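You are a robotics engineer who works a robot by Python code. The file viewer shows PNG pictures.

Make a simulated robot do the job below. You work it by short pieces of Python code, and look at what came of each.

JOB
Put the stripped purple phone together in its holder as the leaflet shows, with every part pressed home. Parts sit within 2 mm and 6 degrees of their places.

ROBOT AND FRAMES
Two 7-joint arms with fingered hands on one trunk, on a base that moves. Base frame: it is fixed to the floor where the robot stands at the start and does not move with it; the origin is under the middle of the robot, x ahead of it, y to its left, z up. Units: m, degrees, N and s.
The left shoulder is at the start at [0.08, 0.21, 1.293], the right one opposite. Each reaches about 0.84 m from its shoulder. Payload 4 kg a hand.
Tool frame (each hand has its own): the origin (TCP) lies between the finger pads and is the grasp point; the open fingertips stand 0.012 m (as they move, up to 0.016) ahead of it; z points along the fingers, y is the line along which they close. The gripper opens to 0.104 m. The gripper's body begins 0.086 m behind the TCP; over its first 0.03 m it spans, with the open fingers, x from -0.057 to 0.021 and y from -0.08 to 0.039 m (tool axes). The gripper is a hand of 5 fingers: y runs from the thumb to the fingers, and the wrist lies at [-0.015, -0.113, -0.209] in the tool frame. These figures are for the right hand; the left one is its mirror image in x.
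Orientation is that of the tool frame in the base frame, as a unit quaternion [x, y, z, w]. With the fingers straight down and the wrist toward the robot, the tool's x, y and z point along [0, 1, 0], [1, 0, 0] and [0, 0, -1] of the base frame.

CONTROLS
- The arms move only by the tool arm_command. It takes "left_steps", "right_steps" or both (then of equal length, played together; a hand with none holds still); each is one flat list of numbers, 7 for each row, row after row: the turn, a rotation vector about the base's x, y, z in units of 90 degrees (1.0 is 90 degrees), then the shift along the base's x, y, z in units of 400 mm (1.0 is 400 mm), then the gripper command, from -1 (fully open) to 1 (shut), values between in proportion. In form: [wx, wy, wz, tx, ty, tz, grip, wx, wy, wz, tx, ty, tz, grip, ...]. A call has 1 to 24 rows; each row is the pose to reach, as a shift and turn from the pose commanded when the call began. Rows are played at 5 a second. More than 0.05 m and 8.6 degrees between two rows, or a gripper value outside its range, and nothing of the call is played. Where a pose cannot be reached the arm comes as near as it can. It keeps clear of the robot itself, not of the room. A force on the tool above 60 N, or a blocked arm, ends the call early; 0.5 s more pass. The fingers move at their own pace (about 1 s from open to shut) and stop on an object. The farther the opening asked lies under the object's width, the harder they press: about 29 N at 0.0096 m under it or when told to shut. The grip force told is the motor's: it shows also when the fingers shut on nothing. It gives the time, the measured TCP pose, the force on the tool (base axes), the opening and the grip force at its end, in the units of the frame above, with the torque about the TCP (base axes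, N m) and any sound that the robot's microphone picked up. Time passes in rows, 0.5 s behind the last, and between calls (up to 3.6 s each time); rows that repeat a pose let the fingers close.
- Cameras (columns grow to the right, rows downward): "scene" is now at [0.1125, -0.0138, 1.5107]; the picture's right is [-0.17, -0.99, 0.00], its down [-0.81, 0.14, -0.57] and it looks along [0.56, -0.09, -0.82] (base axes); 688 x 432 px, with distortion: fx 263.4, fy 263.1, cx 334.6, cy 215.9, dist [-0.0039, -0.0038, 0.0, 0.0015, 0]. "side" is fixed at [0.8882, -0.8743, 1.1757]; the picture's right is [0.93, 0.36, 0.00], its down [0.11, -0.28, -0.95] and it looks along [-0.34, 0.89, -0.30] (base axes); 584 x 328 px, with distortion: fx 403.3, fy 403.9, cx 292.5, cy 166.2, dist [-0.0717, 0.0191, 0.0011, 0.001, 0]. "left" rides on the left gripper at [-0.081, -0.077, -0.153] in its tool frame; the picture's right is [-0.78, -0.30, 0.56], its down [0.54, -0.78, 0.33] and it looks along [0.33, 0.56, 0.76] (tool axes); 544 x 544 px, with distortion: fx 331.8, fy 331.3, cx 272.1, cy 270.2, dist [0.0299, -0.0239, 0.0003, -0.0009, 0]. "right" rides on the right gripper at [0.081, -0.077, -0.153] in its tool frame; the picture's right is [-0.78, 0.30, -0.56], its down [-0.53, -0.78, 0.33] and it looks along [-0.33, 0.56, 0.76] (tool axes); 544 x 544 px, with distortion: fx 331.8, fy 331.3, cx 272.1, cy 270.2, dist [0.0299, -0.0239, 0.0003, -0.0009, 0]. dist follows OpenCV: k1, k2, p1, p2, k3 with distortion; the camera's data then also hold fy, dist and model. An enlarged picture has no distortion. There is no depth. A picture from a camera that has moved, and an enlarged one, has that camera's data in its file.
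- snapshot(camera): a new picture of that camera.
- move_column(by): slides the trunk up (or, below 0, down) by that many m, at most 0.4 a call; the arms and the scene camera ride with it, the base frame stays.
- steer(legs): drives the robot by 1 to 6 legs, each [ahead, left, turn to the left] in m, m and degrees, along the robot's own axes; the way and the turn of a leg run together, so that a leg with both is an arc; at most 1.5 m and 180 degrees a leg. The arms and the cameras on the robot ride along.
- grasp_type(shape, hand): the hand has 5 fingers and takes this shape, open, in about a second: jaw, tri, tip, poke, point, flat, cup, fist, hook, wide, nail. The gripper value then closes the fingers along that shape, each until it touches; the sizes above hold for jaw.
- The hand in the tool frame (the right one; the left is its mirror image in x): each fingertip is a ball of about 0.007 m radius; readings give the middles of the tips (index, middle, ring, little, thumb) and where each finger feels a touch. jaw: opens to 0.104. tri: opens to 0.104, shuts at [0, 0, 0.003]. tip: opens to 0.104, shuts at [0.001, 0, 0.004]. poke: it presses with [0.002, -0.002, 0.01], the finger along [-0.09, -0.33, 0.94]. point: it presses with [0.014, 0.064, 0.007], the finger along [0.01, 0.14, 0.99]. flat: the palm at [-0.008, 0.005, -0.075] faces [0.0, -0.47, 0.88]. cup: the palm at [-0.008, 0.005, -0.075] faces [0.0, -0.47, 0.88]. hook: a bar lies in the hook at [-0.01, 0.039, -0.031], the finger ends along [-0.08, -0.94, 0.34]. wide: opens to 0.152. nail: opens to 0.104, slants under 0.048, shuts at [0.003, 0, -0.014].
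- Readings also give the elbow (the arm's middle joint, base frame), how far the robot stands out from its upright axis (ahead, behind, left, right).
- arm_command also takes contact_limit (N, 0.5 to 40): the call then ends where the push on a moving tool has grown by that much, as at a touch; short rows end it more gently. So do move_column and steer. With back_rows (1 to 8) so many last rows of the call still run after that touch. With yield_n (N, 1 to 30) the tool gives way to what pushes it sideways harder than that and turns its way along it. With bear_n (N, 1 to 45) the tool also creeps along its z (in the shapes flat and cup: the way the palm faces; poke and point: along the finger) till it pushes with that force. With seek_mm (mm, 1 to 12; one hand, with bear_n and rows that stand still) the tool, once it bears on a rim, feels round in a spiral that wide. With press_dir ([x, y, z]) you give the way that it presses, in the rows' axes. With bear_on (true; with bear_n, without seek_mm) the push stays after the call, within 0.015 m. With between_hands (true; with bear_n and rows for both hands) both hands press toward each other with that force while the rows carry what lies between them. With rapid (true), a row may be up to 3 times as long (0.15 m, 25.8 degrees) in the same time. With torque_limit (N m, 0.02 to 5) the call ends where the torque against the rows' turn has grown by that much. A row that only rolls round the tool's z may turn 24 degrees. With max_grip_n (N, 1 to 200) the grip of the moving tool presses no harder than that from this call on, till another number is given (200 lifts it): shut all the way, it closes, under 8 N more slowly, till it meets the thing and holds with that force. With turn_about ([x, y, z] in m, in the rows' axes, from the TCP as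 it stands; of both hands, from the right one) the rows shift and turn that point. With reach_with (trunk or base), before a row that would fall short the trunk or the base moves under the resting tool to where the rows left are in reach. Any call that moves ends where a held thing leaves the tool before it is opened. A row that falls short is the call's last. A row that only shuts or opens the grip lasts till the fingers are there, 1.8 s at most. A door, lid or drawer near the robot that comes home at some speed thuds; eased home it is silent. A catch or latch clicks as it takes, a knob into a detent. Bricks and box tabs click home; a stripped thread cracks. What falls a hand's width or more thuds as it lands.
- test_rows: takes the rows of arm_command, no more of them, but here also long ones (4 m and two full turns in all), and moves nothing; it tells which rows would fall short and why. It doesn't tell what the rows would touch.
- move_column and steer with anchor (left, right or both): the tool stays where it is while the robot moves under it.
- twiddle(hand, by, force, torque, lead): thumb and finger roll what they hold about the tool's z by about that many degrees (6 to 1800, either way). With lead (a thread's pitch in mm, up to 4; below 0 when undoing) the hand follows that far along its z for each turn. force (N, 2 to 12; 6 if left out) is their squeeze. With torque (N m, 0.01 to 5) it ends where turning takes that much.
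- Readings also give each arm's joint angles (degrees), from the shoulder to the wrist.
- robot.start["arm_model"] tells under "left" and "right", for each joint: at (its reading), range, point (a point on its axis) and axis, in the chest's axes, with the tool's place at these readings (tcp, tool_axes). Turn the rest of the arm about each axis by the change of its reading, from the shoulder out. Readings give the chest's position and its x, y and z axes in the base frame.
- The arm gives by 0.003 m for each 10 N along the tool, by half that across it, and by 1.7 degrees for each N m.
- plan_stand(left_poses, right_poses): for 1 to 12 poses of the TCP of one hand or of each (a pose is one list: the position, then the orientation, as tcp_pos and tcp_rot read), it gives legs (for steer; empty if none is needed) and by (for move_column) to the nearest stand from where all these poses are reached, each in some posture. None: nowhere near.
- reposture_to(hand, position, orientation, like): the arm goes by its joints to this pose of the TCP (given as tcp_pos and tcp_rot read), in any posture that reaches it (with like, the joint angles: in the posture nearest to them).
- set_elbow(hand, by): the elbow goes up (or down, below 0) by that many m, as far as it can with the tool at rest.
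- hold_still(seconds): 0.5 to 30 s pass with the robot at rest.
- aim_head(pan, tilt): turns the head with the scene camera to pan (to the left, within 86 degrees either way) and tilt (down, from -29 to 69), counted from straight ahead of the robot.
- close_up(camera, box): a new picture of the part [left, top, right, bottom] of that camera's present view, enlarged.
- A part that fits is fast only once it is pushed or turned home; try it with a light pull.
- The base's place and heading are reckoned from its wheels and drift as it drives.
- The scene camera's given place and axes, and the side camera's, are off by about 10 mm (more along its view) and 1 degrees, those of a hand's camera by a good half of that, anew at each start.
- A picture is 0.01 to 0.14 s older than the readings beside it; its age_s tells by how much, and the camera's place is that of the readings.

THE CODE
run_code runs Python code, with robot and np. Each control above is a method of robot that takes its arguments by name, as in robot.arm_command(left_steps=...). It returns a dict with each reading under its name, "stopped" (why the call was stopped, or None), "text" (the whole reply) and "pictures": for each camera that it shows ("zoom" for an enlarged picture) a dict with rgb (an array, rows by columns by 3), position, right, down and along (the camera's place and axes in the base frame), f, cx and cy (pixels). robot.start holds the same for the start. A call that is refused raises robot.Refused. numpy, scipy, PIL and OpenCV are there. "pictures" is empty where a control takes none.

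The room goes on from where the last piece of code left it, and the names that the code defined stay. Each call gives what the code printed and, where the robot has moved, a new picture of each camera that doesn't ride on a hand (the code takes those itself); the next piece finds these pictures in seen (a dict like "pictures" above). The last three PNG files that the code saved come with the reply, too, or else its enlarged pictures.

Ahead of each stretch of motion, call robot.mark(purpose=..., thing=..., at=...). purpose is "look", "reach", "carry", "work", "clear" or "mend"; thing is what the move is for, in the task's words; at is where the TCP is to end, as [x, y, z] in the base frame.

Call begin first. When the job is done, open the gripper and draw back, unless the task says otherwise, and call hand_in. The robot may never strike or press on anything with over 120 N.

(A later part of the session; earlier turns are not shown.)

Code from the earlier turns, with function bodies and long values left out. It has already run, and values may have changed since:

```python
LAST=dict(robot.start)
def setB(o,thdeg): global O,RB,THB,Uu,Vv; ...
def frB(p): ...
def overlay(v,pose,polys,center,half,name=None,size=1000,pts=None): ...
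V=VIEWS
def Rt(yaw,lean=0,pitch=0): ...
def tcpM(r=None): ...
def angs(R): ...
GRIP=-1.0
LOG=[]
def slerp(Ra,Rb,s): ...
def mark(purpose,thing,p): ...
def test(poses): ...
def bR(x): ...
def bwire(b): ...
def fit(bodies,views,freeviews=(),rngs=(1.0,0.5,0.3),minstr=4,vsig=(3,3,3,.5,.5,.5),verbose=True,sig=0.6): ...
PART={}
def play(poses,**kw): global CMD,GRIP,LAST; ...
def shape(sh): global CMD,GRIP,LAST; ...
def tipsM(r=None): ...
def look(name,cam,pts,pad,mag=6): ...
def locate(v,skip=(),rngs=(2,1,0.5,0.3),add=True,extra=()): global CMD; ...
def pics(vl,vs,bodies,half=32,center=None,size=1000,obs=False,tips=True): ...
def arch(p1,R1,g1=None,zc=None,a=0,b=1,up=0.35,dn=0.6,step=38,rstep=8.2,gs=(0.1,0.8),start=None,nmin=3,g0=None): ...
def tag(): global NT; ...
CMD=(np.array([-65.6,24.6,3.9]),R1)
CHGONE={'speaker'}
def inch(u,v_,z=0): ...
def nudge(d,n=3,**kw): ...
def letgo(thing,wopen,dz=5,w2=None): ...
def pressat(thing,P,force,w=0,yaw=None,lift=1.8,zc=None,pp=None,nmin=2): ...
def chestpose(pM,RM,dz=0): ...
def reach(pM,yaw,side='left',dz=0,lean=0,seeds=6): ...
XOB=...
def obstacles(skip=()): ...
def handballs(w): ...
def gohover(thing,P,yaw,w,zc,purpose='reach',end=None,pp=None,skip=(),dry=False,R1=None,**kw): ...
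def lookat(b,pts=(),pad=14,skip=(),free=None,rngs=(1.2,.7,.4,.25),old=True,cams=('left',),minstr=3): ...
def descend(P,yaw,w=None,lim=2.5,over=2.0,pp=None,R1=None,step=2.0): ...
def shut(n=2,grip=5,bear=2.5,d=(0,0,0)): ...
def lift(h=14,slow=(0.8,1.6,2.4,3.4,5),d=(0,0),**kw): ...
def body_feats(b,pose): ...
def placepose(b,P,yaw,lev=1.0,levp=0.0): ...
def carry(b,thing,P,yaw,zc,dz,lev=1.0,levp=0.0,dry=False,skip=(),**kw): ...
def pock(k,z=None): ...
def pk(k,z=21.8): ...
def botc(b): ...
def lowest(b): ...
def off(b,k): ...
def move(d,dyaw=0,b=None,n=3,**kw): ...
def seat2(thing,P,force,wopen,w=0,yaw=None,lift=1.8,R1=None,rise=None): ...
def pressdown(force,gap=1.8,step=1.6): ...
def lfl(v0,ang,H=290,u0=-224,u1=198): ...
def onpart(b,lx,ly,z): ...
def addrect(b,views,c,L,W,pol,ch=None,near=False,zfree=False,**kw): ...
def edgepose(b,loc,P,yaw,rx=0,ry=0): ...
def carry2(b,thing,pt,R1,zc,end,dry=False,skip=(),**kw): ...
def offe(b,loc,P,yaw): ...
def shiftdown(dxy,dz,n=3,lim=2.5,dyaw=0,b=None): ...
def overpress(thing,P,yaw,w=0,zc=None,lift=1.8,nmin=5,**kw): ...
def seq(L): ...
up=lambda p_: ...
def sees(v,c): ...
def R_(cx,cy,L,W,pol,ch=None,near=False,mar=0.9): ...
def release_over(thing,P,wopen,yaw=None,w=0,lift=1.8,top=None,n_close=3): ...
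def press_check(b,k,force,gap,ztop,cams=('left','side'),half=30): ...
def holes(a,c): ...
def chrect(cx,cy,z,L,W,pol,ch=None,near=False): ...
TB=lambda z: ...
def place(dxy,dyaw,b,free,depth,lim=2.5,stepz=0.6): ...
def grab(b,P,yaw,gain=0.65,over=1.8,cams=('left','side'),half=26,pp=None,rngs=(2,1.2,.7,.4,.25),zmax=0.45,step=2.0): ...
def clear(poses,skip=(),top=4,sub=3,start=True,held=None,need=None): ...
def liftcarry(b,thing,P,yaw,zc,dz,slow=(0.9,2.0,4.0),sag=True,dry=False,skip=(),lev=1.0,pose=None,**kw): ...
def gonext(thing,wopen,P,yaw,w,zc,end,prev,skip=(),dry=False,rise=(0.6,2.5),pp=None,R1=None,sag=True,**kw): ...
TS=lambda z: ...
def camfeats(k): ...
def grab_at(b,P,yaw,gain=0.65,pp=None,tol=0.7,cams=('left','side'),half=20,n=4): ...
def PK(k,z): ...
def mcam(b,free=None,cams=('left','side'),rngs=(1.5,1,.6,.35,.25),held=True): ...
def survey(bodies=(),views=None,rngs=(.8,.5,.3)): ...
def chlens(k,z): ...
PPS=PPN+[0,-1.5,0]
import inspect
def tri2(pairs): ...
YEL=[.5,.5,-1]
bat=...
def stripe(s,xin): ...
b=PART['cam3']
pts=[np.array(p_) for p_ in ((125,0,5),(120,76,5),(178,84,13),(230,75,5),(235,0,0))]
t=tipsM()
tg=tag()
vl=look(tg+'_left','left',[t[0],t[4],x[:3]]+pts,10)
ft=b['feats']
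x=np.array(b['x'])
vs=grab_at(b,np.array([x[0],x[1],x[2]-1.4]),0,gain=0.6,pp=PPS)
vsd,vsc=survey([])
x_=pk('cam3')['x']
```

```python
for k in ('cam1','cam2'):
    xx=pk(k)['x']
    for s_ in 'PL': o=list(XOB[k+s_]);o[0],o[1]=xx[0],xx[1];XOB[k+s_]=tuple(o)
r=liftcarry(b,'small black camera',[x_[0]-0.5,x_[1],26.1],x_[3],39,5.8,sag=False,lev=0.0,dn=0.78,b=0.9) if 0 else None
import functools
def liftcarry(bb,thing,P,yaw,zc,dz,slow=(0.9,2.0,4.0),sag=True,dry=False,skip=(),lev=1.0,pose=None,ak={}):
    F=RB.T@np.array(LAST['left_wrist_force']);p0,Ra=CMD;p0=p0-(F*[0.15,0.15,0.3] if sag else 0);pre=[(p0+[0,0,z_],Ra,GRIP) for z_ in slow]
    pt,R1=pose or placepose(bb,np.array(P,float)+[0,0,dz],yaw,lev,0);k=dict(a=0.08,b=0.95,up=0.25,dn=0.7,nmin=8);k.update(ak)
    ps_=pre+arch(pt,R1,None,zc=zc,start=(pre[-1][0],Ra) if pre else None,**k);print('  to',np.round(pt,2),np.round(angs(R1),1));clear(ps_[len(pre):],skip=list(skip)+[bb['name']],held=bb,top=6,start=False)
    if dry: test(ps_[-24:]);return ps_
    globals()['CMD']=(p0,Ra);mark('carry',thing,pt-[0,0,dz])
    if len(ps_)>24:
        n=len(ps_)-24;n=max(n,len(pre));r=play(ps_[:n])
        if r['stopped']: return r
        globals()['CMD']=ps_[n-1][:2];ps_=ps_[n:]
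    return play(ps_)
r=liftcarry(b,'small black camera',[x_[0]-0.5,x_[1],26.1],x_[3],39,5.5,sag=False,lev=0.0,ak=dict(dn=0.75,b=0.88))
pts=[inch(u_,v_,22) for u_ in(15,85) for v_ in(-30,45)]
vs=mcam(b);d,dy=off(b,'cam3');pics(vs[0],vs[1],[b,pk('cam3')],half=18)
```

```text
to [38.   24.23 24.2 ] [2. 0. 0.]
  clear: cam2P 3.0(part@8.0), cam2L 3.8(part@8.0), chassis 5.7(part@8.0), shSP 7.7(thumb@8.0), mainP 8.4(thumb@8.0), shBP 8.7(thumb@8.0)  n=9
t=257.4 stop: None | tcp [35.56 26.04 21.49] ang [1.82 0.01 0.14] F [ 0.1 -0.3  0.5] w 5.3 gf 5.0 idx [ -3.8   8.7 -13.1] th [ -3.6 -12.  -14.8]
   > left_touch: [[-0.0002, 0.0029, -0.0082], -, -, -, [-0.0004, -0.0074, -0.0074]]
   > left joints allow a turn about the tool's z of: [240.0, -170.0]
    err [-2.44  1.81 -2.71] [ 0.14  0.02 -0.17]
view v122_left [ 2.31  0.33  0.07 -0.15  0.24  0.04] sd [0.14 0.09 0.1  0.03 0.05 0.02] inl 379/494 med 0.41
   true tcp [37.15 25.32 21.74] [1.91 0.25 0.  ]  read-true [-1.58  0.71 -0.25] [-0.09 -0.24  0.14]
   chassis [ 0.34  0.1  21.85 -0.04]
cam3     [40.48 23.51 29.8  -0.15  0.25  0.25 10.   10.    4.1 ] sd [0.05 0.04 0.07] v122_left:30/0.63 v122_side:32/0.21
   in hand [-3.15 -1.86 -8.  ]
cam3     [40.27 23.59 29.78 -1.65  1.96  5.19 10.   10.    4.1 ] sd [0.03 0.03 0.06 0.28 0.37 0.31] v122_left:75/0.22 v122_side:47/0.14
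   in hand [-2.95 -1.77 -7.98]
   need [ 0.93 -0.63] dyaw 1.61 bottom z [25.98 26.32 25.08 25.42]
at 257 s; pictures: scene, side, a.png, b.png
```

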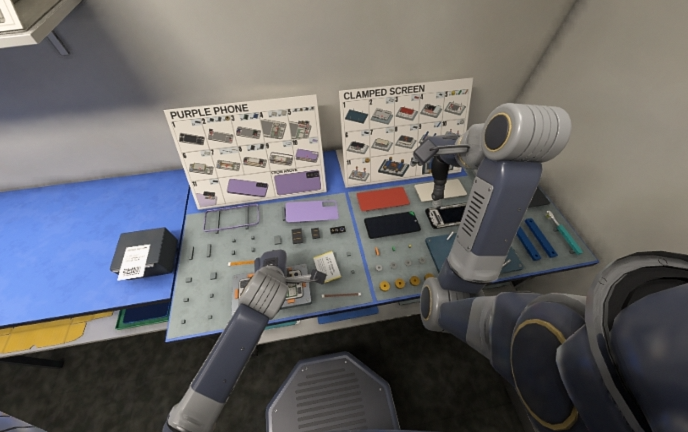

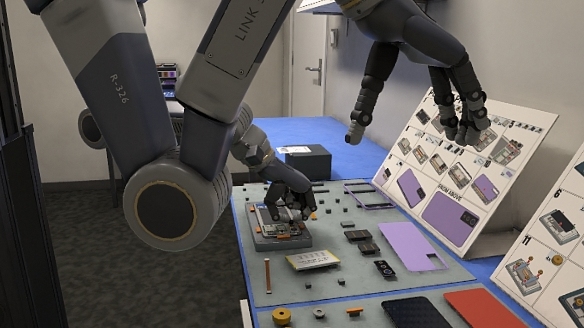

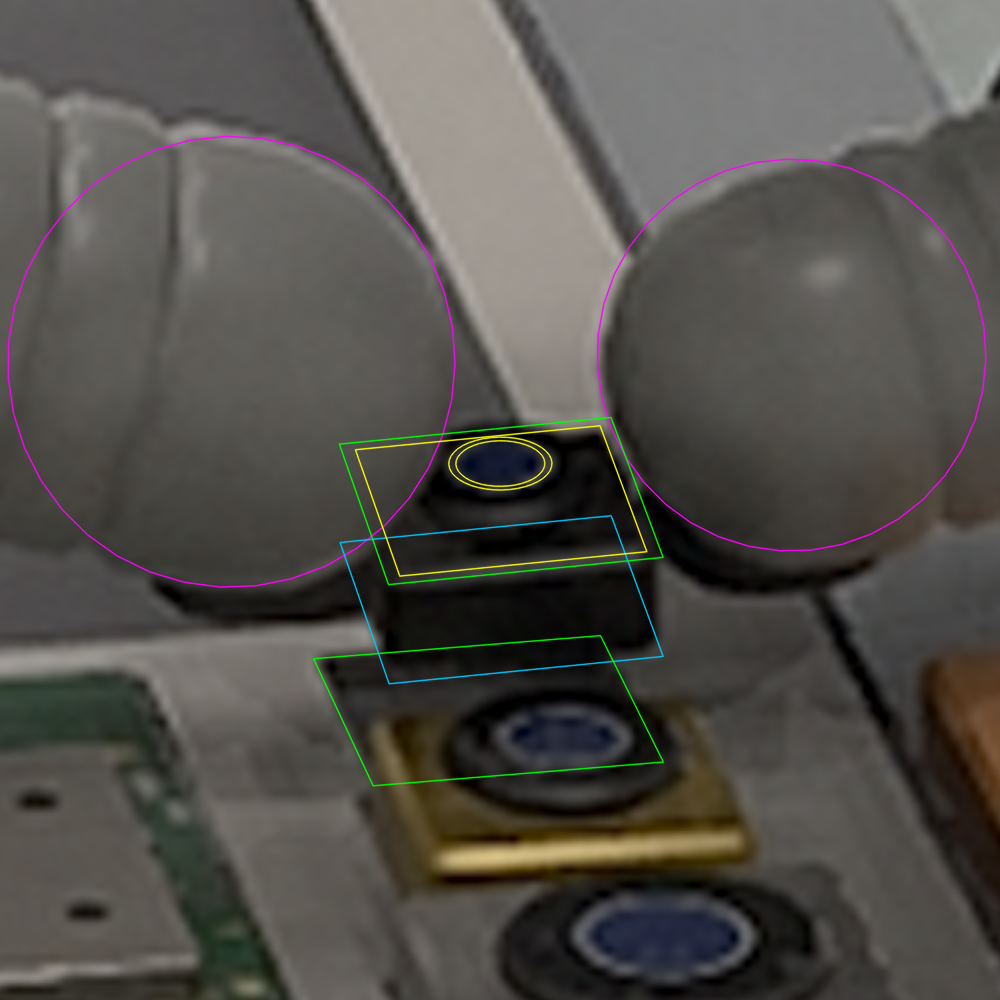

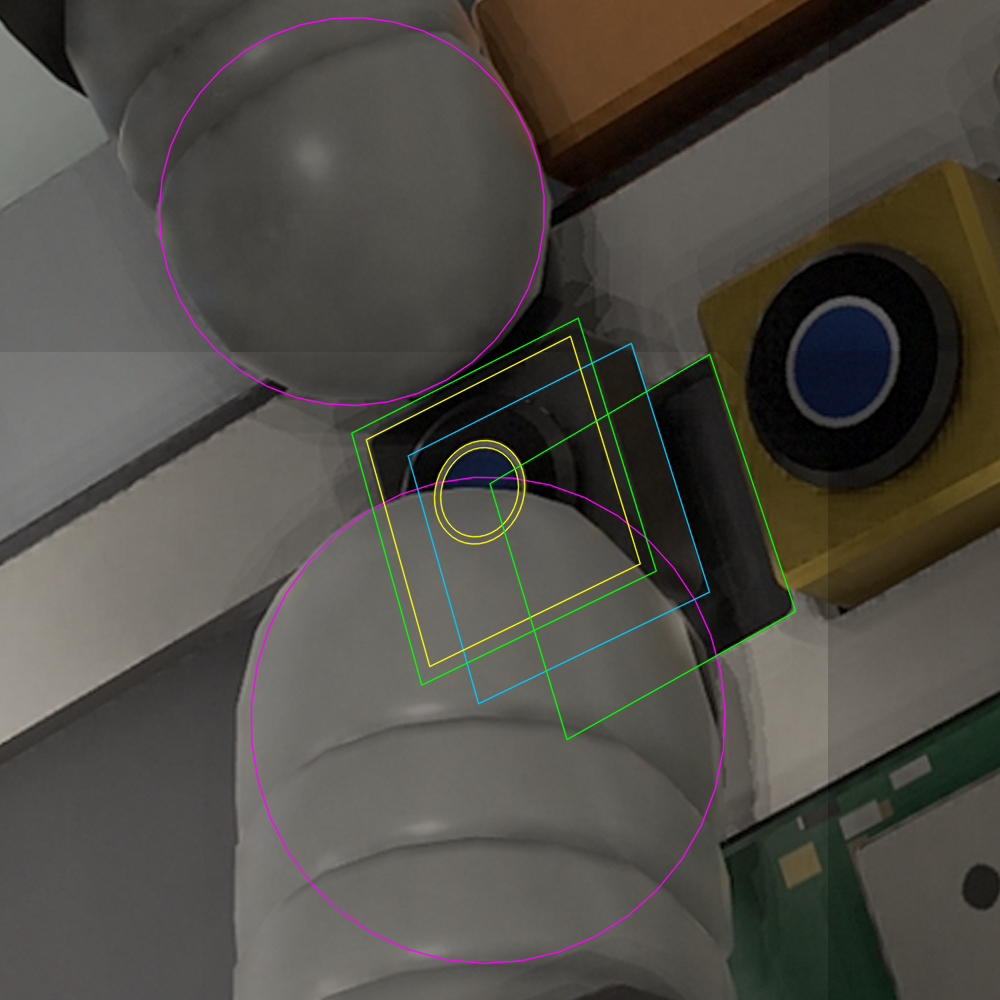

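```python
r=place(np.array([0.5,-0.4]),1.0,b,1.5,6,lim=3)
vs=mcam(b);d,dy=off(b,'cam3');pics(vs[0],vs[1],[b,pk('cam3')],half=18)
```

```text
cmd [ 0.5 -0.4] 1.0
t=260.2 stop: None | tcp [36.34 23.6  17.19] ang [ 3.   -0.19  0.5 ] F [0.8 1.6 2.2] w 5.3 gf 5.0 idx [ -3.8   8.7 -13.1] th [ -3.6 -12.  -14.8]
   > left_touch: [[0.0001, 0.0027, -0.0081], -, -, -, [-0.0004, -0.0068, -0.0075]]
   > left joints allow a turn about the tool's z of: [240.0, -170.0]
    err [-1.39 -1.21  2.88] [ 0.56 -0.26  0.18]
view v123_left [ 2.18  1.52 -0.61 -0.15  0.27  0.12] sd [0.17 0.11 0.13 0.04 0.07 0.02] inl 287/428 med 0.52
   true tcp [37.49 23.98 17.18] [3.19 0.16 0.26]  read-true [-1.15 -0.38  0.01] [-0.19 -0.35  0.24]
   chassis [ 0.34 -0.42 21.85 -0.09]
cam3     [40.52 22.11 25.5  -0.32  2.35  5.11 10.   10.    4.1 ] sd [0.04 0.04 0.07] v123_left:35/0.16 v123_side:32/0.23
   in hand [-2.85 -1.4  -8.13]
cam3     [40.81 22.11 25.57 -3.57  4.28 -1.79 10.   10.    4.1 ] sd [0.03 0.03 0.06 0.34 0.45 0.36] v123_left:61/0.50 v123_side:42/0.24
   in hand [-3.14 -1.4  -8.2 ]
   need [-0.11  0.14] dyaw 3.48 bottom z [20.95 21.7  21.26 22.01]
at 260 s; pictures: scene, side, a.png, b.png
```

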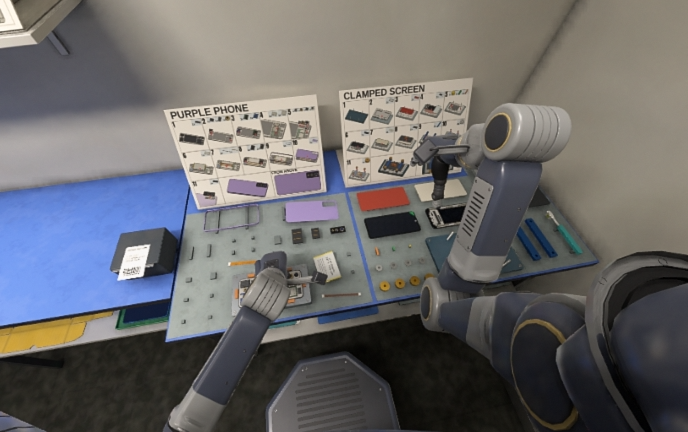

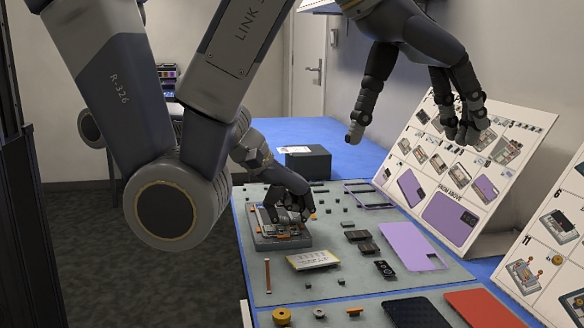

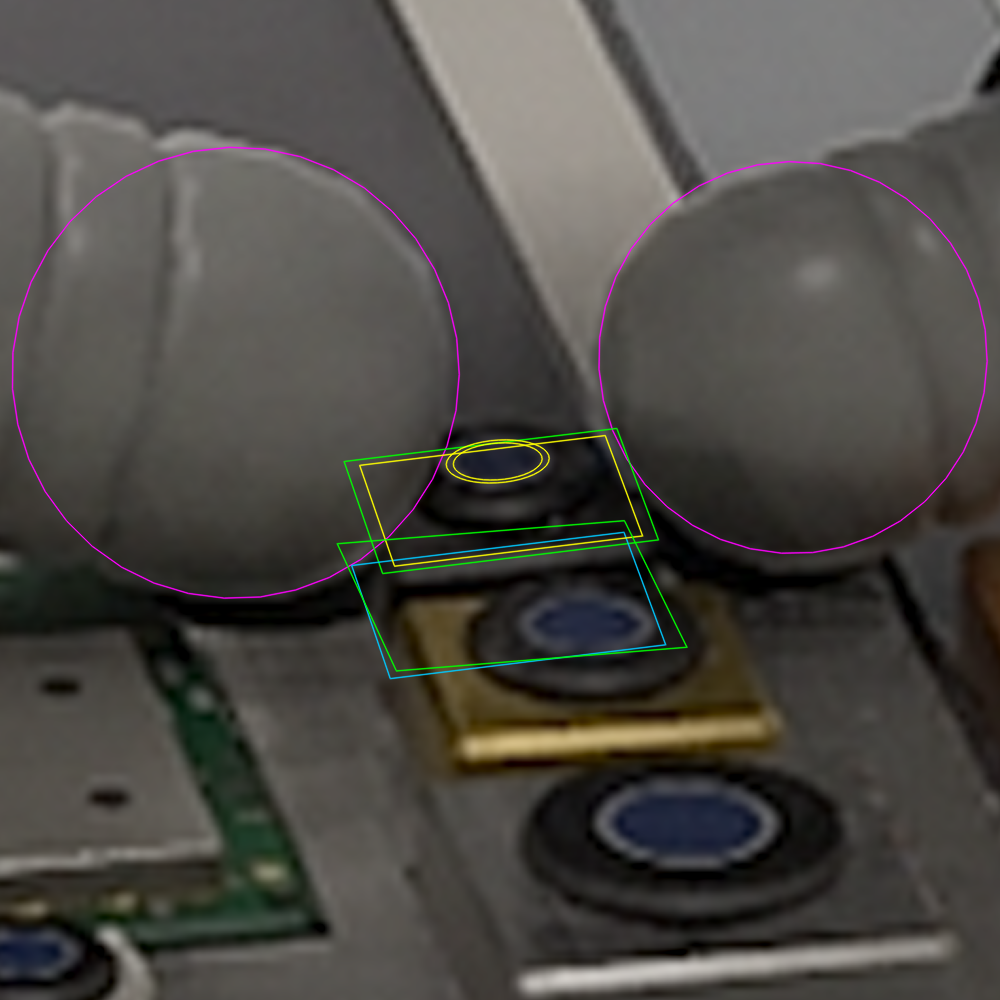

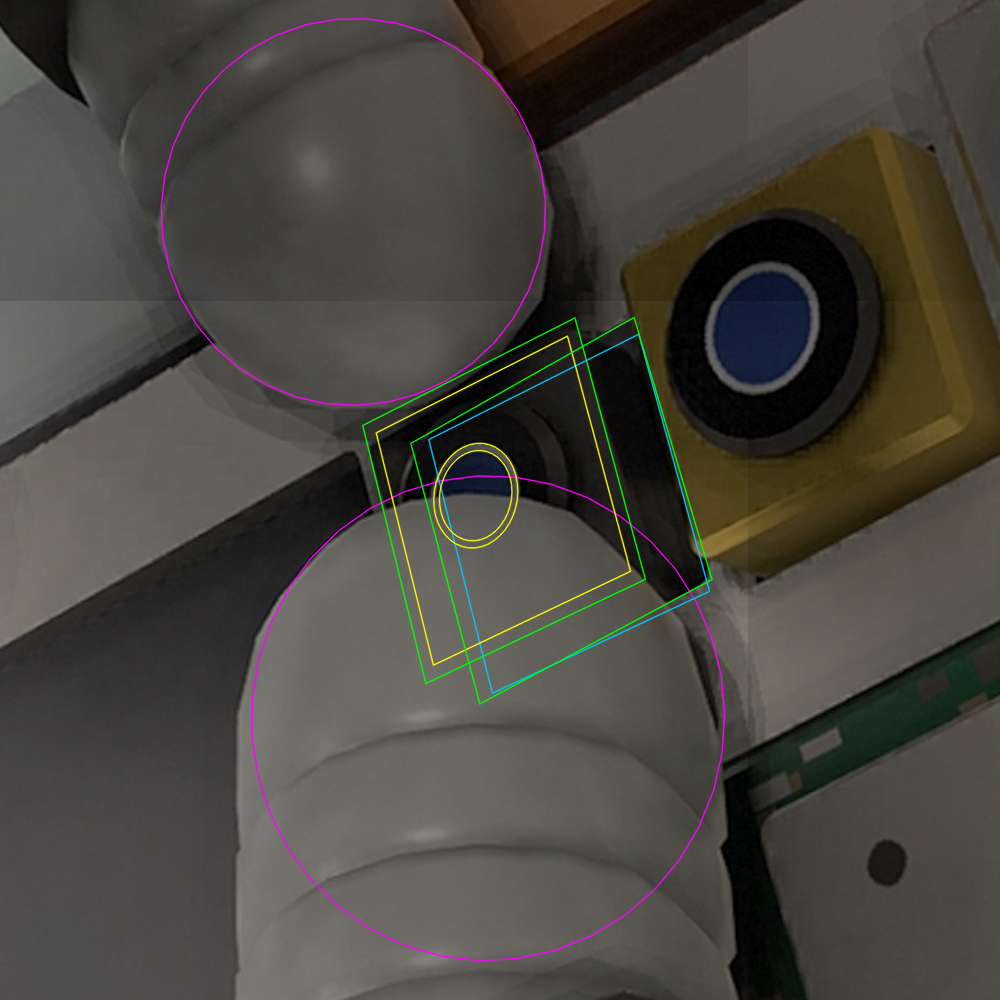

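```python
mark('work','small black camera',CMD[0]-[0,0,1])
p1,R1=CMD
r=play([(p1-[0,0,0.7*i],R1,GRIP) for i in range(1,7)],contact_limit=4)
vs=mcam(b);d,dy=off(b,'cam3');pics(vs[0],vs[1],[b,pk('cam3')],half=18)
```

```text
t=261.8 stop: stopped in row 5 (left hand): the force on the tool changed by as much as was asked; the commanded pose now lies on the row's line, as far along as the tool got | tcp [37.53 24.13 17.09] ang [ 3.26 -0.09  0.45] F [-1.3  0.4  1.5] w 5.8 gf 5.3 idx [ -3.8   8.7 -13.1] th [ -3.6 -12.  -14.8]
   > left_touch: [[0.0, 0.0045, -0.0087], -, -, -, [0.0, -0.0066, -0.0081]]
   > left joints allow a turn about the tool's z of: [230.0, -170.0]
   > heard: snap
   > stopped in row 5 (left hand): the force on the tool changed by as much as was asked; the commanded pose now lies on the row's line, as far along as the tool got
    err [-0.07  0.73  3.91] [ 0.12 -0.08  0.11]
view v124_left [ 0.36  0.09 -0.08 -0.15  0.08 -0.09] sd [0.14 0.09 0.11 0.03 0.06 0.02] inl 363/447 med 0.44
   true tcp [37.91 23.65 16.3 ] [ 3.13 -0.02  0.23]  read-true [-0.38  0.48  0.79] [ 0.13 -0.07  0.22]
   chassis [ 0.31 -0.4  21.85 -0.06]
cam3     [41.06 22.67 24.74 -3.56  4.1  -1.76 10.   10.    4.1 ] sd [0.04 0.04 0.07] v124_left:32/0.31 v124_side:32/0.19
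   in hand [-3.12 -1.15 -8.46]
cam3     [40.86 22.71 24.65 -2.98  3.31  1.88 10.   10.    4.1 ] sd [0.04 0.03 0.06 0.5  0.52 0.44] v124_left:48/0.40 v124_side:45/0.32
   in hand [-2.91 -1.09 -8.37]
   need [ 0.07 -0.36] dyaw 2.92 bottom z [20.44 21.02 20.11 20.69]
at 262 s; pictures: scene, side, a.png, b.png
```

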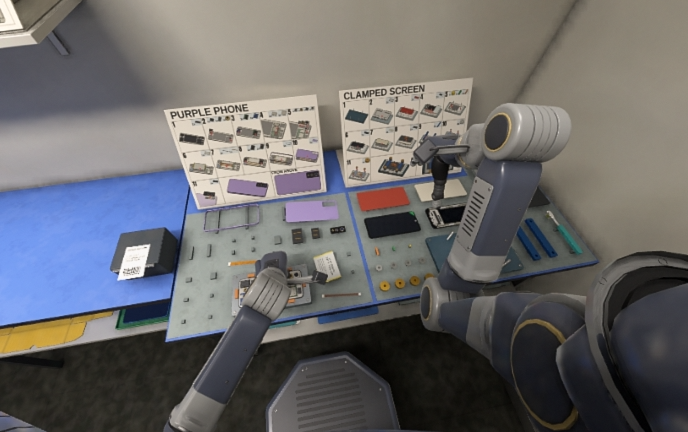

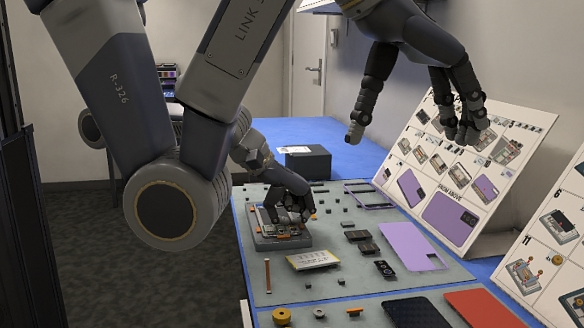

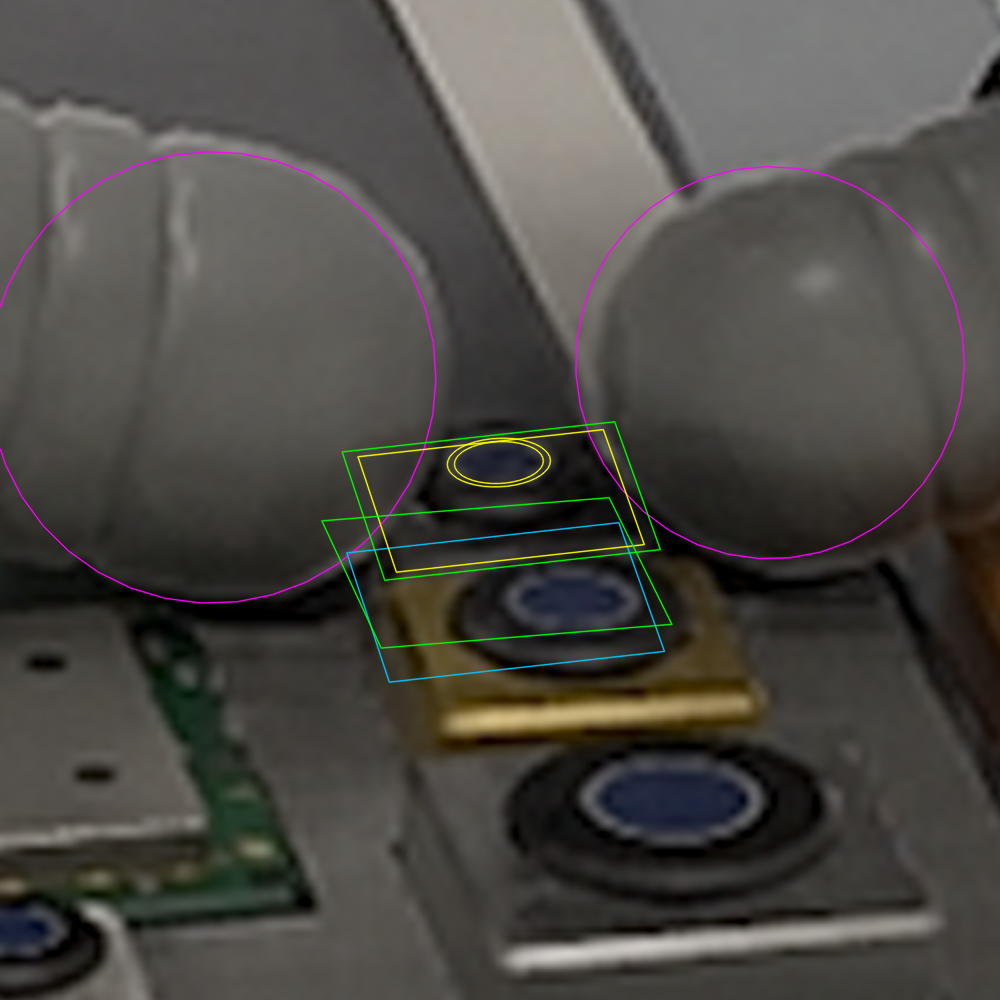

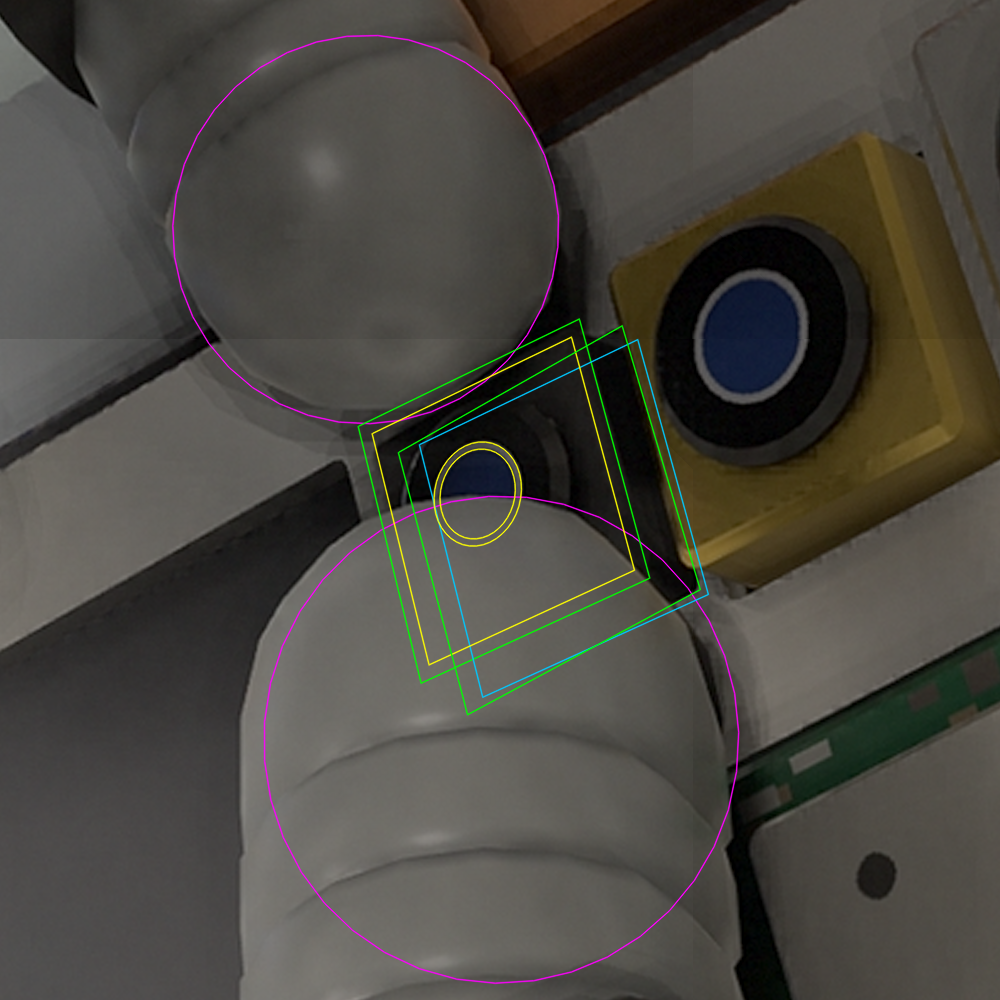

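```python
CHGONE.add('cam3');x_=pk('cam3')['x'];XOB['cam3P']=(x_[0],x_[1],0,10,10,0,24.7);XOB['cam3L']=(x_[0],x_[1],0,7.2,7.2,0,26.2)
seenw=set()
for i,L_ in enumerate(LOG):
    r_=L_[1]
    if 'left_fingertips' not in r_: continue
    w=r_['left_gripper_width']*1000;key=(r_.get('left_shape'),round(w/1.5))
    if key in seenw or (w<22 and r_.get('left_shape')=='nail'): continue
    seenw.add(key);ft=np.array(r_['left_fingertips'])*1000
    print(i,r_['time'],r_.get('left_shape'),'w %.1f'%w,'gf',r_['left_gripper_force'],'idx',ft[0],'mid',ft[1],'th',ft[4],r_.get('left_touch'))
print(len(V),list(V)[:60])
```

```text
0 8.3 nail w 33.9 gf 0.1 idx [ -1.3  24.3 -13.9] mid [  8.7  -2.7 -46.3] th [ -1.2 -24.7 -16.1] None
1 10.7 tip w 36.2 gf 0.1 idx [-1.1 21.   2.3] mid [  8.6  -4.4 -48.7] th [  0.1 -21.    1.9] None
2 12.4 tip w 24.8 gf 0.0 idx [ 0.  22.   4.6] mid [  9.4  -4.  -46.7] th [  0.1 -21.5   3.4] None
4 14.7 tip w 17.5 gf 4.9 idx [-1.2 10.6  3. ] mid [  9.2  -3.9 -50. ] th [ -0.6 -11.5   2.3] [[0.0019, 0.011, 0.0102], None, None, None, [0.0031, -0.013, 0.0098]]
5 16.1 tip w 0.4 gf 2.9 idx [-0.5  6.5  4.9] mid [  7.8  -3.8 -46.7] th [-0.6 -7.3  2.6] None
19 60.3 nail w 30.3 gf 0.1 idx [ -2.9  22.9 -13.8] mid [  8.6  -3.4 -47.2] th [ -2.7 -23.8 -14.6] None
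21 63.3 nail w 25.6 gf 6.5 idx [ -2.   20.  -12.9] mid [  8.5  -3.4 -50.7] th [ -2.3 -20.6 -15.2] [[0.0007, 0.0151, -0.0079], None, None, None, [0.0012, -0.0159, -0.0076]]
32 83.0 nail w 31.7 gf 0.1 idx [ -2.   22.2 -13.4] mid [  9.7  -4.  -47.2] th [ -1.9 -24.2 -14.2] None
47 111.5 nail w 24.5 gf 0.1 idx [ -1.7  18.6 -14.2] mid [  8.3  -4.4 -47.7] th [ -2.4 -20.  -15.1] None
60 139.8 nail w 33.1 gf 0.1 idx [ -1.3  23.9 -13.8] mid [  8.3  -3.9 -46.7] th [ -1.9 -23.4 -14.9] None
70 157.8 nail w 44.4 gf 0.0 idx [ -0.9  29.2 -13.8] mid [  8.5  -3.9 -46.8] th [ -1.3 -30.1 -14.7] None
72 161.2 nail w 39.1 gf 5.0 idx [ -1.5  25.8 -13.7] mid [  8.   -4.4 -55.2] th [ -1.8 -27.7 -15.6] [[0.0016, 0.0217, -0.0075], None, None, None, [0.0017, -0.0221, -0.007]]
73 164.9 nail w 37.6 gf 4.7 idx [ -1.5  25.8 -13.7] mid [  7.8  -3.7 -57.2] th [ -1.8 -27.7 -15.6] [[0.0039, 0.021, -0.0077], None, None, None, [0.0014, -0.0214, -0.0071]]
226 ['p_scene', 'p_side', 'p_left', 'p_right', 'a_scene', 'a_left', 'a_side', 'a_left2', 'a_side2', 'b_side', 'b_left', 'c_left', 'c_side', 'd_left', 'd_side', 'e_left', 'e_side', 'f_left', 'f_side', 'g_left', 'g_side', 'h_left', 'h_side', 'i_left', 'i_side', 'j_left', 'j_side', 'k_left', 'k_side', 'l_left', 'l_side', 'm_left', 'm_side', 'n_left', 'n_side', 'n_scene', 'o_left', 'pp_left', 'v1_left', 'v2_left', 'v3_left', 'v3_side', 'v4_left', 'v5_left', 'v5_side', 'v6_side', 'v7_scene', 'v8_side', 'v9_left', 'v10_side', 'v11_side', 'v12_left', 'v13_left', 'v14_left', 'v14_side', 'v15_left', 'v16_left', 'v17_side', 'v18_left', 'v19_left']
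at 262 s; pictures: none, as the robot has not moved
```

```python
for i in range(0,10):
    pose,r_,kw=LOG[i];p,R=tcpM(r_);ft=np.array(r_['left_fingertips'])*1000
    print(i,r_['time'],r_['left_shape'],kw,'tcp',np.round(p,1),np.round(angs(R),1),'cmd',np.round(pose[0],1),round(pose[2],2),'F',r_['left_wrist_force'],'w',r_['left_gripper_width'],r_['left_gripper_force'],'\n    idx',np.round(p+R@ft[0],1),'th',np.round(p+R@ft[4],1),r_.get('left_touch'),(r_['stopped'] or '')[:40])
print(np.round(PART['speaker']['x'],1))
for k in list(V)[:30]:
    r_=V[k].get('read')
    if r_ and 'left_fingertips' in r_: print(k,r_['time'],r_['left_shape'],r_['left_gripper_width'],np.round(np.array(r_['left_fingertips'])[[0,1,4]]*1000,1).tolist())
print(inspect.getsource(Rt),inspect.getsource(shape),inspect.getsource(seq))
```

```text
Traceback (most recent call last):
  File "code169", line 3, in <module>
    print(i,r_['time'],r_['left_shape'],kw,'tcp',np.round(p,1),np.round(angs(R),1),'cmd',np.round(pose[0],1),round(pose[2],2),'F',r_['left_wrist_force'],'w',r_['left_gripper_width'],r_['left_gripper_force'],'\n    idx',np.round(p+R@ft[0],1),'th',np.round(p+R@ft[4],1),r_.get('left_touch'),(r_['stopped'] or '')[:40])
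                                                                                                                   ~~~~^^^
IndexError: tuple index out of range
at 262 s; pictures: none, as the robot has not moved
```

```python
for i in range(0,10):
    pose,r_,kw=LOG[i][0],LOG[i][1],LOG[i][2:];p,R=tcpM(r_);ft=np.array(r_['left_fingertips'])*1000
    print(i,r_['time'],r_['left_shape'],kw,'tcp',np.round(p,1),np.round(angs(R),1),'F',r_['left_wrist_force'],'w',r_['left_gripper_width'],r_['left_gripper_force'],'\n    idx',np.round(p+R@ft[0],1),'th',np.round(p+R@ft[4],1),r_.get('left_touch'),(r_['stopped'] or '')[:40])
print(np.round(PART['speaker']['x'],1))
for k in list(V)[:30]:
    r_=V[k].get('read')
    if r_ and 'left_fingertips' in r_: print(k,r_.get('time'),r_.get('left_shape'),r_.get('left_gripper_width'),np.round(np.array(r_['left_fingertips'])[[0,1,4]]*1000,1).tolist())
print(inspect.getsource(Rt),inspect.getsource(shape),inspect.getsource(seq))
```

```text
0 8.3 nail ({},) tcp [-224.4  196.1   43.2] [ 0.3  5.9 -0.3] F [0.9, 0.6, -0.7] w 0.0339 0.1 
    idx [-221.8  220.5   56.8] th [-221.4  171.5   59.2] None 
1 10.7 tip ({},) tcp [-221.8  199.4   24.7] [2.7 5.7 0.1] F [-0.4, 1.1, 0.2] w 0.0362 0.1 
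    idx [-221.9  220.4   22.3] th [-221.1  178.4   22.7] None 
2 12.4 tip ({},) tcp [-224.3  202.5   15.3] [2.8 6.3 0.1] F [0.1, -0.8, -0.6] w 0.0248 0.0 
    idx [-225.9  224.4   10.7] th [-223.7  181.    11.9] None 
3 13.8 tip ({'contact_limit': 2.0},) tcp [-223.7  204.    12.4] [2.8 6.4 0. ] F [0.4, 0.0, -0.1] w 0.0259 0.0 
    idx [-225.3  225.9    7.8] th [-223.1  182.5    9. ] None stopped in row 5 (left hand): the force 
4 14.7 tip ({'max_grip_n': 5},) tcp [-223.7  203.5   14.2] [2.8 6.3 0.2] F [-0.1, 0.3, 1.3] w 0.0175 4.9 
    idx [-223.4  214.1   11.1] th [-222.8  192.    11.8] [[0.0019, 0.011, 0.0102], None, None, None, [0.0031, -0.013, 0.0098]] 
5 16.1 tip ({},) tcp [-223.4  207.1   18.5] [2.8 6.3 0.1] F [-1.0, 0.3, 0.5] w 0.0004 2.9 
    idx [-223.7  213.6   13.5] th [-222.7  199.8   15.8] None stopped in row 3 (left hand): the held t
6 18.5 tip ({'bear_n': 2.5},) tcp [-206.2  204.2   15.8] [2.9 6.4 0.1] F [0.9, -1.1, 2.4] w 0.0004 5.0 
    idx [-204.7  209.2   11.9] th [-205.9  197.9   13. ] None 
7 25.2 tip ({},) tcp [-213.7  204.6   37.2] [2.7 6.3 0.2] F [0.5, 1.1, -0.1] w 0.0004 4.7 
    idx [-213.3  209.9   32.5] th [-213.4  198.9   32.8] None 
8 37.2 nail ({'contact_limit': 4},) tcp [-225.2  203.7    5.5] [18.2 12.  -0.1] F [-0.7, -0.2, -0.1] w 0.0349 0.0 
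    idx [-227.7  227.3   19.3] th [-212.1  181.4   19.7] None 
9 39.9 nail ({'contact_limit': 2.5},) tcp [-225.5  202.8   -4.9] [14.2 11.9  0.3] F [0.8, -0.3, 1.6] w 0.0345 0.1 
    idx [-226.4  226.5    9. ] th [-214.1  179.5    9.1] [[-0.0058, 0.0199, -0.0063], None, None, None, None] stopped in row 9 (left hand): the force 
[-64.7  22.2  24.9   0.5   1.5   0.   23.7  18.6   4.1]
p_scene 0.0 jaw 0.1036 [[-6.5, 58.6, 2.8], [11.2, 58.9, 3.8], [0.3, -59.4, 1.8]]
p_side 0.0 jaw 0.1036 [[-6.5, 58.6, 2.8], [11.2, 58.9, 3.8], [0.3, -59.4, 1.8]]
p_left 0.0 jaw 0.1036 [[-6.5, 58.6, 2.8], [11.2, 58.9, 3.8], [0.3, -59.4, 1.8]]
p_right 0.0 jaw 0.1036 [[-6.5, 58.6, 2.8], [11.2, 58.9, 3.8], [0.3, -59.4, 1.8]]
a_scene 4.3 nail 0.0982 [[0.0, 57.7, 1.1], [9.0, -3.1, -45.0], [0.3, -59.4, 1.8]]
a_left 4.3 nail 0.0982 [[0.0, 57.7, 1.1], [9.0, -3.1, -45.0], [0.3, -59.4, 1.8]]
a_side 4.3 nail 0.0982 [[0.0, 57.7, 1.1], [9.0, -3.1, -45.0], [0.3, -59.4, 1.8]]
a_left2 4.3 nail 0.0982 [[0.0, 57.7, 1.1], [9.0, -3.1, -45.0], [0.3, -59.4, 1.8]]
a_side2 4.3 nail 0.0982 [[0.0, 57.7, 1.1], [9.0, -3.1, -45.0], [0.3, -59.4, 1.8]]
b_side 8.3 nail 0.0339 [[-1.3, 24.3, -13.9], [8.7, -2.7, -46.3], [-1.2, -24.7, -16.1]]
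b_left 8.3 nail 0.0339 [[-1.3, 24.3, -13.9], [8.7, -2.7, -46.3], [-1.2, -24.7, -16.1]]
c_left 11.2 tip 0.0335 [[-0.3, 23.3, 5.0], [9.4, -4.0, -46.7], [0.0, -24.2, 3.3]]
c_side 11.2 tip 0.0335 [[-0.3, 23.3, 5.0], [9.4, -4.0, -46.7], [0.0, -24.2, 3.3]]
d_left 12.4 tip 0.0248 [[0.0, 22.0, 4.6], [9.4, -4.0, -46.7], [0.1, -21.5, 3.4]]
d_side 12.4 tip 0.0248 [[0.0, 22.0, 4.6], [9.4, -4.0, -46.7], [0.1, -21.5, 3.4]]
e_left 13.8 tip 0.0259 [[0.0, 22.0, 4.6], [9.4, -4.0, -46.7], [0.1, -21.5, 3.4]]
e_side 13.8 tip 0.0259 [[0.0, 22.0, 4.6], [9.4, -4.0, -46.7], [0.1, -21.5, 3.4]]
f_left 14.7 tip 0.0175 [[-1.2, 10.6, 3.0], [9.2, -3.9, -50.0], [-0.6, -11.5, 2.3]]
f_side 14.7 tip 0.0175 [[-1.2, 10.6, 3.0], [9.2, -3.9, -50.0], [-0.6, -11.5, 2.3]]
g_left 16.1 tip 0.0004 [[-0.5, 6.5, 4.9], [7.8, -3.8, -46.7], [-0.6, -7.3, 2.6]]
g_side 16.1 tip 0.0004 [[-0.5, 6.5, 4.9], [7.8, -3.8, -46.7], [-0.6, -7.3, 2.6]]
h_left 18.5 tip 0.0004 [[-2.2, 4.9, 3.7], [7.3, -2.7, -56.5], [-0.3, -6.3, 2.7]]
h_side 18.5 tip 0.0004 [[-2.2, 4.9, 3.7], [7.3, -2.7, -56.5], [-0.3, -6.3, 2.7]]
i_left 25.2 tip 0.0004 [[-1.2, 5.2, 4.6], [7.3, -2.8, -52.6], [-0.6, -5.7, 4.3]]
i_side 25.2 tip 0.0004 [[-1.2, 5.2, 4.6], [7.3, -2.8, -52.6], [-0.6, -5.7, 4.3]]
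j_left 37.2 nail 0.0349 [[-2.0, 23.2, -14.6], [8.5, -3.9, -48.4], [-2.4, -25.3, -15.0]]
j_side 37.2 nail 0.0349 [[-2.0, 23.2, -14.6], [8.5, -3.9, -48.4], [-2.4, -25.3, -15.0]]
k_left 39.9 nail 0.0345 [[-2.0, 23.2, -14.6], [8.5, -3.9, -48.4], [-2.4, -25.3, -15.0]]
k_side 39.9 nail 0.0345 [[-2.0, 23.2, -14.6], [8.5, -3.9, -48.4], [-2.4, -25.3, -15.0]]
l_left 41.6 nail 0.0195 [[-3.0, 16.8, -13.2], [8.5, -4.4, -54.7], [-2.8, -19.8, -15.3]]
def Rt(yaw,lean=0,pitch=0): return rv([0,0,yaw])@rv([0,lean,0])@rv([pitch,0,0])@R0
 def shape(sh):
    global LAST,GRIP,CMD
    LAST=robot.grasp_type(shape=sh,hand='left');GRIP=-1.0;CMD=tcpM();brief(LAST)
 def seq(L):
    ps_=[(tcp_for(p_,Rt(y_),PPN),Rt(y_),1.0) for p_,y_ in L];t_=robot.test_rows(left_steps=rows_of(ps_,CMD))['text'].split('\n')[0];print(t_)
at 262 s; pictures: none, as the robot has not moved
```

```python
last=None
for i,L_ in enumerate(LOG):
    r_=L_[1];p,R=tcpM(r_);a=angs(R)
    if last is None or abs(a[0]-last)>25: print(i,r_['time'],np.round(p),np.round(a),r_['left_joint angles'],np.round(frB(np.array(r_['left_elbow']))) if 0 else r_['left_elbow']);last=a[0]
print(LAST['left_joint angles'],LAST['right_elbow'],LAST['left_elbow'])
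print([(j['range']) for j in robot.start['arm_model']['left']['joints']] if 'joints' in robot.start['arm_model']['left'] else robot.start['arm_model']['left'])
```

```text
0 8.3 [-224.  196.   43.] [ 0.  6. -0.] [13.5, 19.3, 4.3, 77.1, 4.9, -59.5, -20.2] [0.3467, -0.1701, 1.0054]
12 47.5 [-64.  25.  23.] [-86.  11.  -1.] [13.4, -0.7, -0.4, 95.0, 36.9, -89.1, -100.5] [0.2747, -0.2451, 0.9958]
47 111.5 [-122.  178.    2.] [-54.   0.  -0.] [13.4, 26.6, 4.4, 59.1, 34.1, -74.7, -77.0] [0.3715, -0.1443, 1.0152]
51 118.2 [-124.  173.   -1.] [-19.  -0.   0.] [5.6, 13.9, 6.5, 74.9, 19.5, -57.3, -36.3] [0.334, -0.1971, 0.9963]
55 128.2 [ 70. -21.  23.] [91. -5.  0.] [-69.8, 19.0, 24.2, 74.1, -38.1, -115.1, 132.4] [0.349, -0.2808, 1.0056]
60 139.8 [ -2. 239.  -0.] [6. 0. 0.] [-33.1, 29.1, 33.0, 58.7, -25.3, -47.7, 16.1] [0.4219, -0.2387, 1.0231]
78 175.5 [-33. 167.   2.] [-52.   0.  -0.] [-26.0, 26.0, 46.6, 67.1, 16.6, -73.3, -74.3] [0.4103, -0.228, 1.0178]
84 185.6 [ 49. -20.  21.] [-4. -0. -0.] [-59.6, -15.8, 13.0, 106.2, -23.6, -65.0, 50.3] [0.1974, -0.1895, 1.0078]
86 193.0 [31. 78.  1.] [-78.  -0.  -0.] [-43.2, 19.1, 53.2, 76.0, 21.7, -85.8, -87.4] [0.3732, -0.2567, 1.006]
93 209.8 [-205.   19.    3.] [-14.  -0.  -0.] [-31.5, -16.7, 52.5, 97.8, 36.2, -58.1, -40.5] [0.1961, -0.2445, 1.0081]
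[-23.7, -9.1, -10.7, 100.2, -26.5, -62.5, 43.9] [0.6374, -0.5439, 1.0199] [0.2228, -0.2332, 1.0016]
{'at': [-6.7, 22.23, -6.6, 119.6, -5.88, -105.42, 10.2], 'range': [[-107.0, 107.0], [-66.0, 124.0], [-147.0, 147.0], [2.0, 147.0], [-164.0, 164.0], [-115.0, 115.0], [-172.0, 172.0]], 'point': [[0.0771, 0.2105, 0.0702], [0.0772, 0.2105, 0.0002], [0.1112, 0.2065, -0.083], [0.1725, 0.2015, -0.2848], [0.2142, 0.1881, -0.1971], [0.3356, 0.1534, -0.0369], [0.3779, 0.1533, -0.0926]], 'axis': [[-0.0022, 0.0003, 1.0], [-0.1166, -0.9932, 0.0001], [-0.3777, 0.0444, 0.9249], [-0.2215, -0.9742, -0.0436], [-0.5951, 0.1705, -0.7853], [-0.1411, -0.9842, -0.1067], [-0.6045, 0.0003, 0.7966]], 'slides': [False, False, False, False, False, False, False], 'tcp': [0.4498, 0.1383, -0.2457], 'tool_axes': [[0.0, 1.0, -0.0003], [1.0, 0.0, 0.0033], [0.0033, -0.0003, -1.0]]}
at 262 s; pictures: none, as the robot has not moved
```

```python
bat=PART['battery'];xb=np.array(bat['x']);Rb=bR(xb)
Rp=Rb@Rt(90);print(np.round(angs(Rp),2))
pp_=xb[:3]+Rb@np.array([0,0,6.])
def path(L,n=8):
    out=[];p0,Ra=CMD
    for p1,R1 in L:
        for i in range(1,n+1): out.append((p0+(np.array(p1)-p0)*i/n,slerp(Ra,R1,i/n),0.0))
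        p0,Ra=np.array(p1,float),R1
    return out
test(path([(pp_,Rp),([-8.5,0,34],Rt(90))],11)+[(np.array([-8.5,0,30.]),Rt(90),0)])
for yw in (80,90): print(reach(np.array([-8.5,0,31]),yw), reach(np.array([-8.5,0,31]),yw,dz=-60),reach(np.array([-8.5,0,31]),yw,dz=60))
print(reach(pp_,7.4),reach(pp_,-82.5),reach(np.array([-8.5,0,31]),0))
```

```text
[ 7.45 -8.68 -1.36]
every row is in reach
left fingertips at the last pose, as now bent (base frame): [[0.578, -0.148, 0.845], [0.575, -0.165, 0.888], [0.563, -0.177, 0.895], [0.553, -0.184, 0.9], [0.589, -0.166, 0.846]]
(array([ 81., -31., -92.,  86., -68., -91.,  95.]), np.float64(0.0), 24) (array([  2., 124.,  -0.,  52., -70.,   8., -53.]), np.float64(58854.6), 0) (array([21., -2., 17.,  3., 32.,  8., -2.]), np.float64(59625.0), 1)
(array([ 87., -35., -94.,  82., -72., -93., 101.]), np.float64(0.0), 20) (array([  3., 124.,  -0.,  52., -70.,   9., -53.]), np.float64(58854.5), 0) (array([23., -2., 19.,  3., 34.,  8., -0.]), np.float64(59625.0), 1)
(array([-44.,  11.,  -9.,  81., -31., -75.,  65.]), np.float64(0.0), 40) (array([ 11.,  19., -48.,  77.,  42., -66., -53.]), np.float64(0.0), 49) (array([  0., -19., -20., 109., -20., -57.,  23.]), np.float64(0.0), 38)
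at 262 s; pictures: scene, side
```

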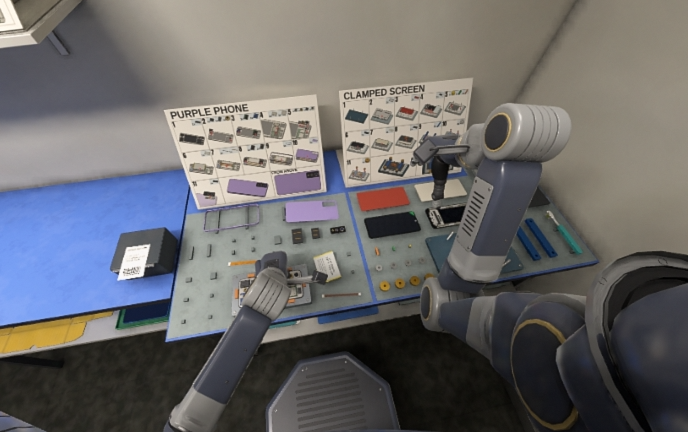

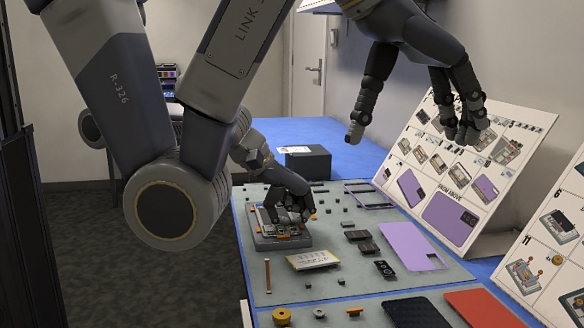

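```python
_hb0=handballs if '_hb0' not in globals() else _hb0
HSHAPE='nail'
def handballs(w):
    if HSHAPE=='nail' and w<=48: return _hb0(w)
    h=min(w,104)/2;S_=[]
    def seg(n,a,b,r0,r1,k=7):
        for s in np.linspace(0,1,k): S_.append((n,np.array(a,float)*(1-s)+np.array(b)*s,r0*(1-s)+r1*s))
    if HSHAPE=='nail':
        e=min(1,(w-48)/50);z=-14+16*e
        seg('thumb',(-1,-h-8,z),(-1,-h-8-20*(1-e),z-2-20*e),8,8);seg('idx',(-1,h+6.5,z),(-1,h+6.5+16*(1-e),z-5-15*e),7,7)
        seg('thumb2',(-1,-h-8-20*(1-e),z-2-20*e),(0,-60,-60),8,10);seg('idx2',(-1,h+6.5+16*(1-e),z-5-15*e),(0,62,-40),7,8)
        for x_ in (12,28,44): seg('curl',(x_,-5,-50),(x_,42,-52),8,8,5)
    else:
        seg('thumb',(0,-h-7.5,2),(0,-60,-60),8,10);seg('idx',(-6.5,h+7,3.5),(-6,62,-45),7,8);seg('mid',(11,h+7,4),(11,62,-45),7,8)
        if HSHAPE=='jaw': seg('ring',(28,h+7,0),(28,62,-45),7,8);seg('little',(43,h+7,-17),(43,55,-50),7,8)
        else:
            for x_ in (28,44): seg('curl',(x_,-5,-50),(x_,42,-52),8,8,5)
    for x_ in (-15,15,50): seg('body',(x_,-75,-100),(x_,35,-100),12,12,6)
    return [s[0] for s in S_],np.array([s[1] for s in S_]),np.array([s[2] for s in S_])
b=bat;xb=np.array(b['x']);Rb=bR(xb);Rp=Rb@Rt(90)
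PB=xb[:3]+Rb@np.array([0,0,5.5]);PH=xb[:3]+Rb@np.array([0,0,26.])
print(np.round(PB,1),np.round(PH,1))
r=gonext('battery',9,PH,0,100,44,PB,'small black camera',R1=Rp,pp=np.zeros(3),gs=(.35,.95),dn=0.6,nmin=7)
shape('tri');HSHAPE='tri'
print(np.array(LAST['left_fingertips'])*1000,LAST['left_gripper_width'])
pts=[onpart(b,a,c,0) for a in(-44,44) for c in(-31,31)]+[np.array([95,-50,18.]),np.array([60,50,22.]),np.array([228,72,5.])]
t=tipsM();tg=tag();vl=look(tg+'_left','left',[t[0],t[1],t[4]]+pts,10);vsd=look(tg+'_side','side',[t[0]+[0,0,30],t[4]+[0,0,30]]+pts[:4],14)
locate(vl);pics(vl,vsd,[b],half=75)
```

```text
[153.1  37.5  14.8] [149.9  37.6  35. ]
  clear: battery 20.7(idx@5.0), cam2L 24.6(thumb@0.0), cam1L 24.7(thumb@0.3), frontL 25.6(thumb@0.7), cam2P 25.6(idx@0.0)  n=6
t=264.3 stop: None | tcp [147.76  37.5   34.77] ang [ 7.62 -8.82 -1.29] F [-0.1  0.2  0.2] w 88.6 gf 0.0 idx [ 0.3 53.8  3. ] th [  1.2 -53.2   2.2]
   > left joints allow a turn about the tool's z of: [230.0, -130.0]
    err [-2.18 -0.1  -0.26] [ 0.09 -0.14  0.18]
t=265.4 stop: None | tcp [147.12  37.44  34.67] ang [ 7.49 -8.68 -0.96] F [ 0.4  0.7 -0.7] w 96.0 gf 0.1 idx [-9.3 58.2  3.5] th [ -0.1 -60.4   0.5]
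[[ -9.3  58.2   3.5]
 [ 10.   53.9   3.3]
 [ 24.3  -7.2 -54.6]
 [ 37.5  -8.4 -61.4]
 [ -0.1 -60.4   0.5]] 0.096
view v125_left [ 1.24  1.08 -0.98  0.12  0.16  0.16] sd [0.13 0.1  0.08 0.03 0.04 0.01] inl 300/411 med 0.54
   true tcp [147.67  39.11  33.71] [ 7.55 -8.57 -0.93]  read-true [-0.55 -1.67  0.96] [-0.06 -0.11 -0.03]
at 266 s; pictures: scene, side, a.png, b.png
```

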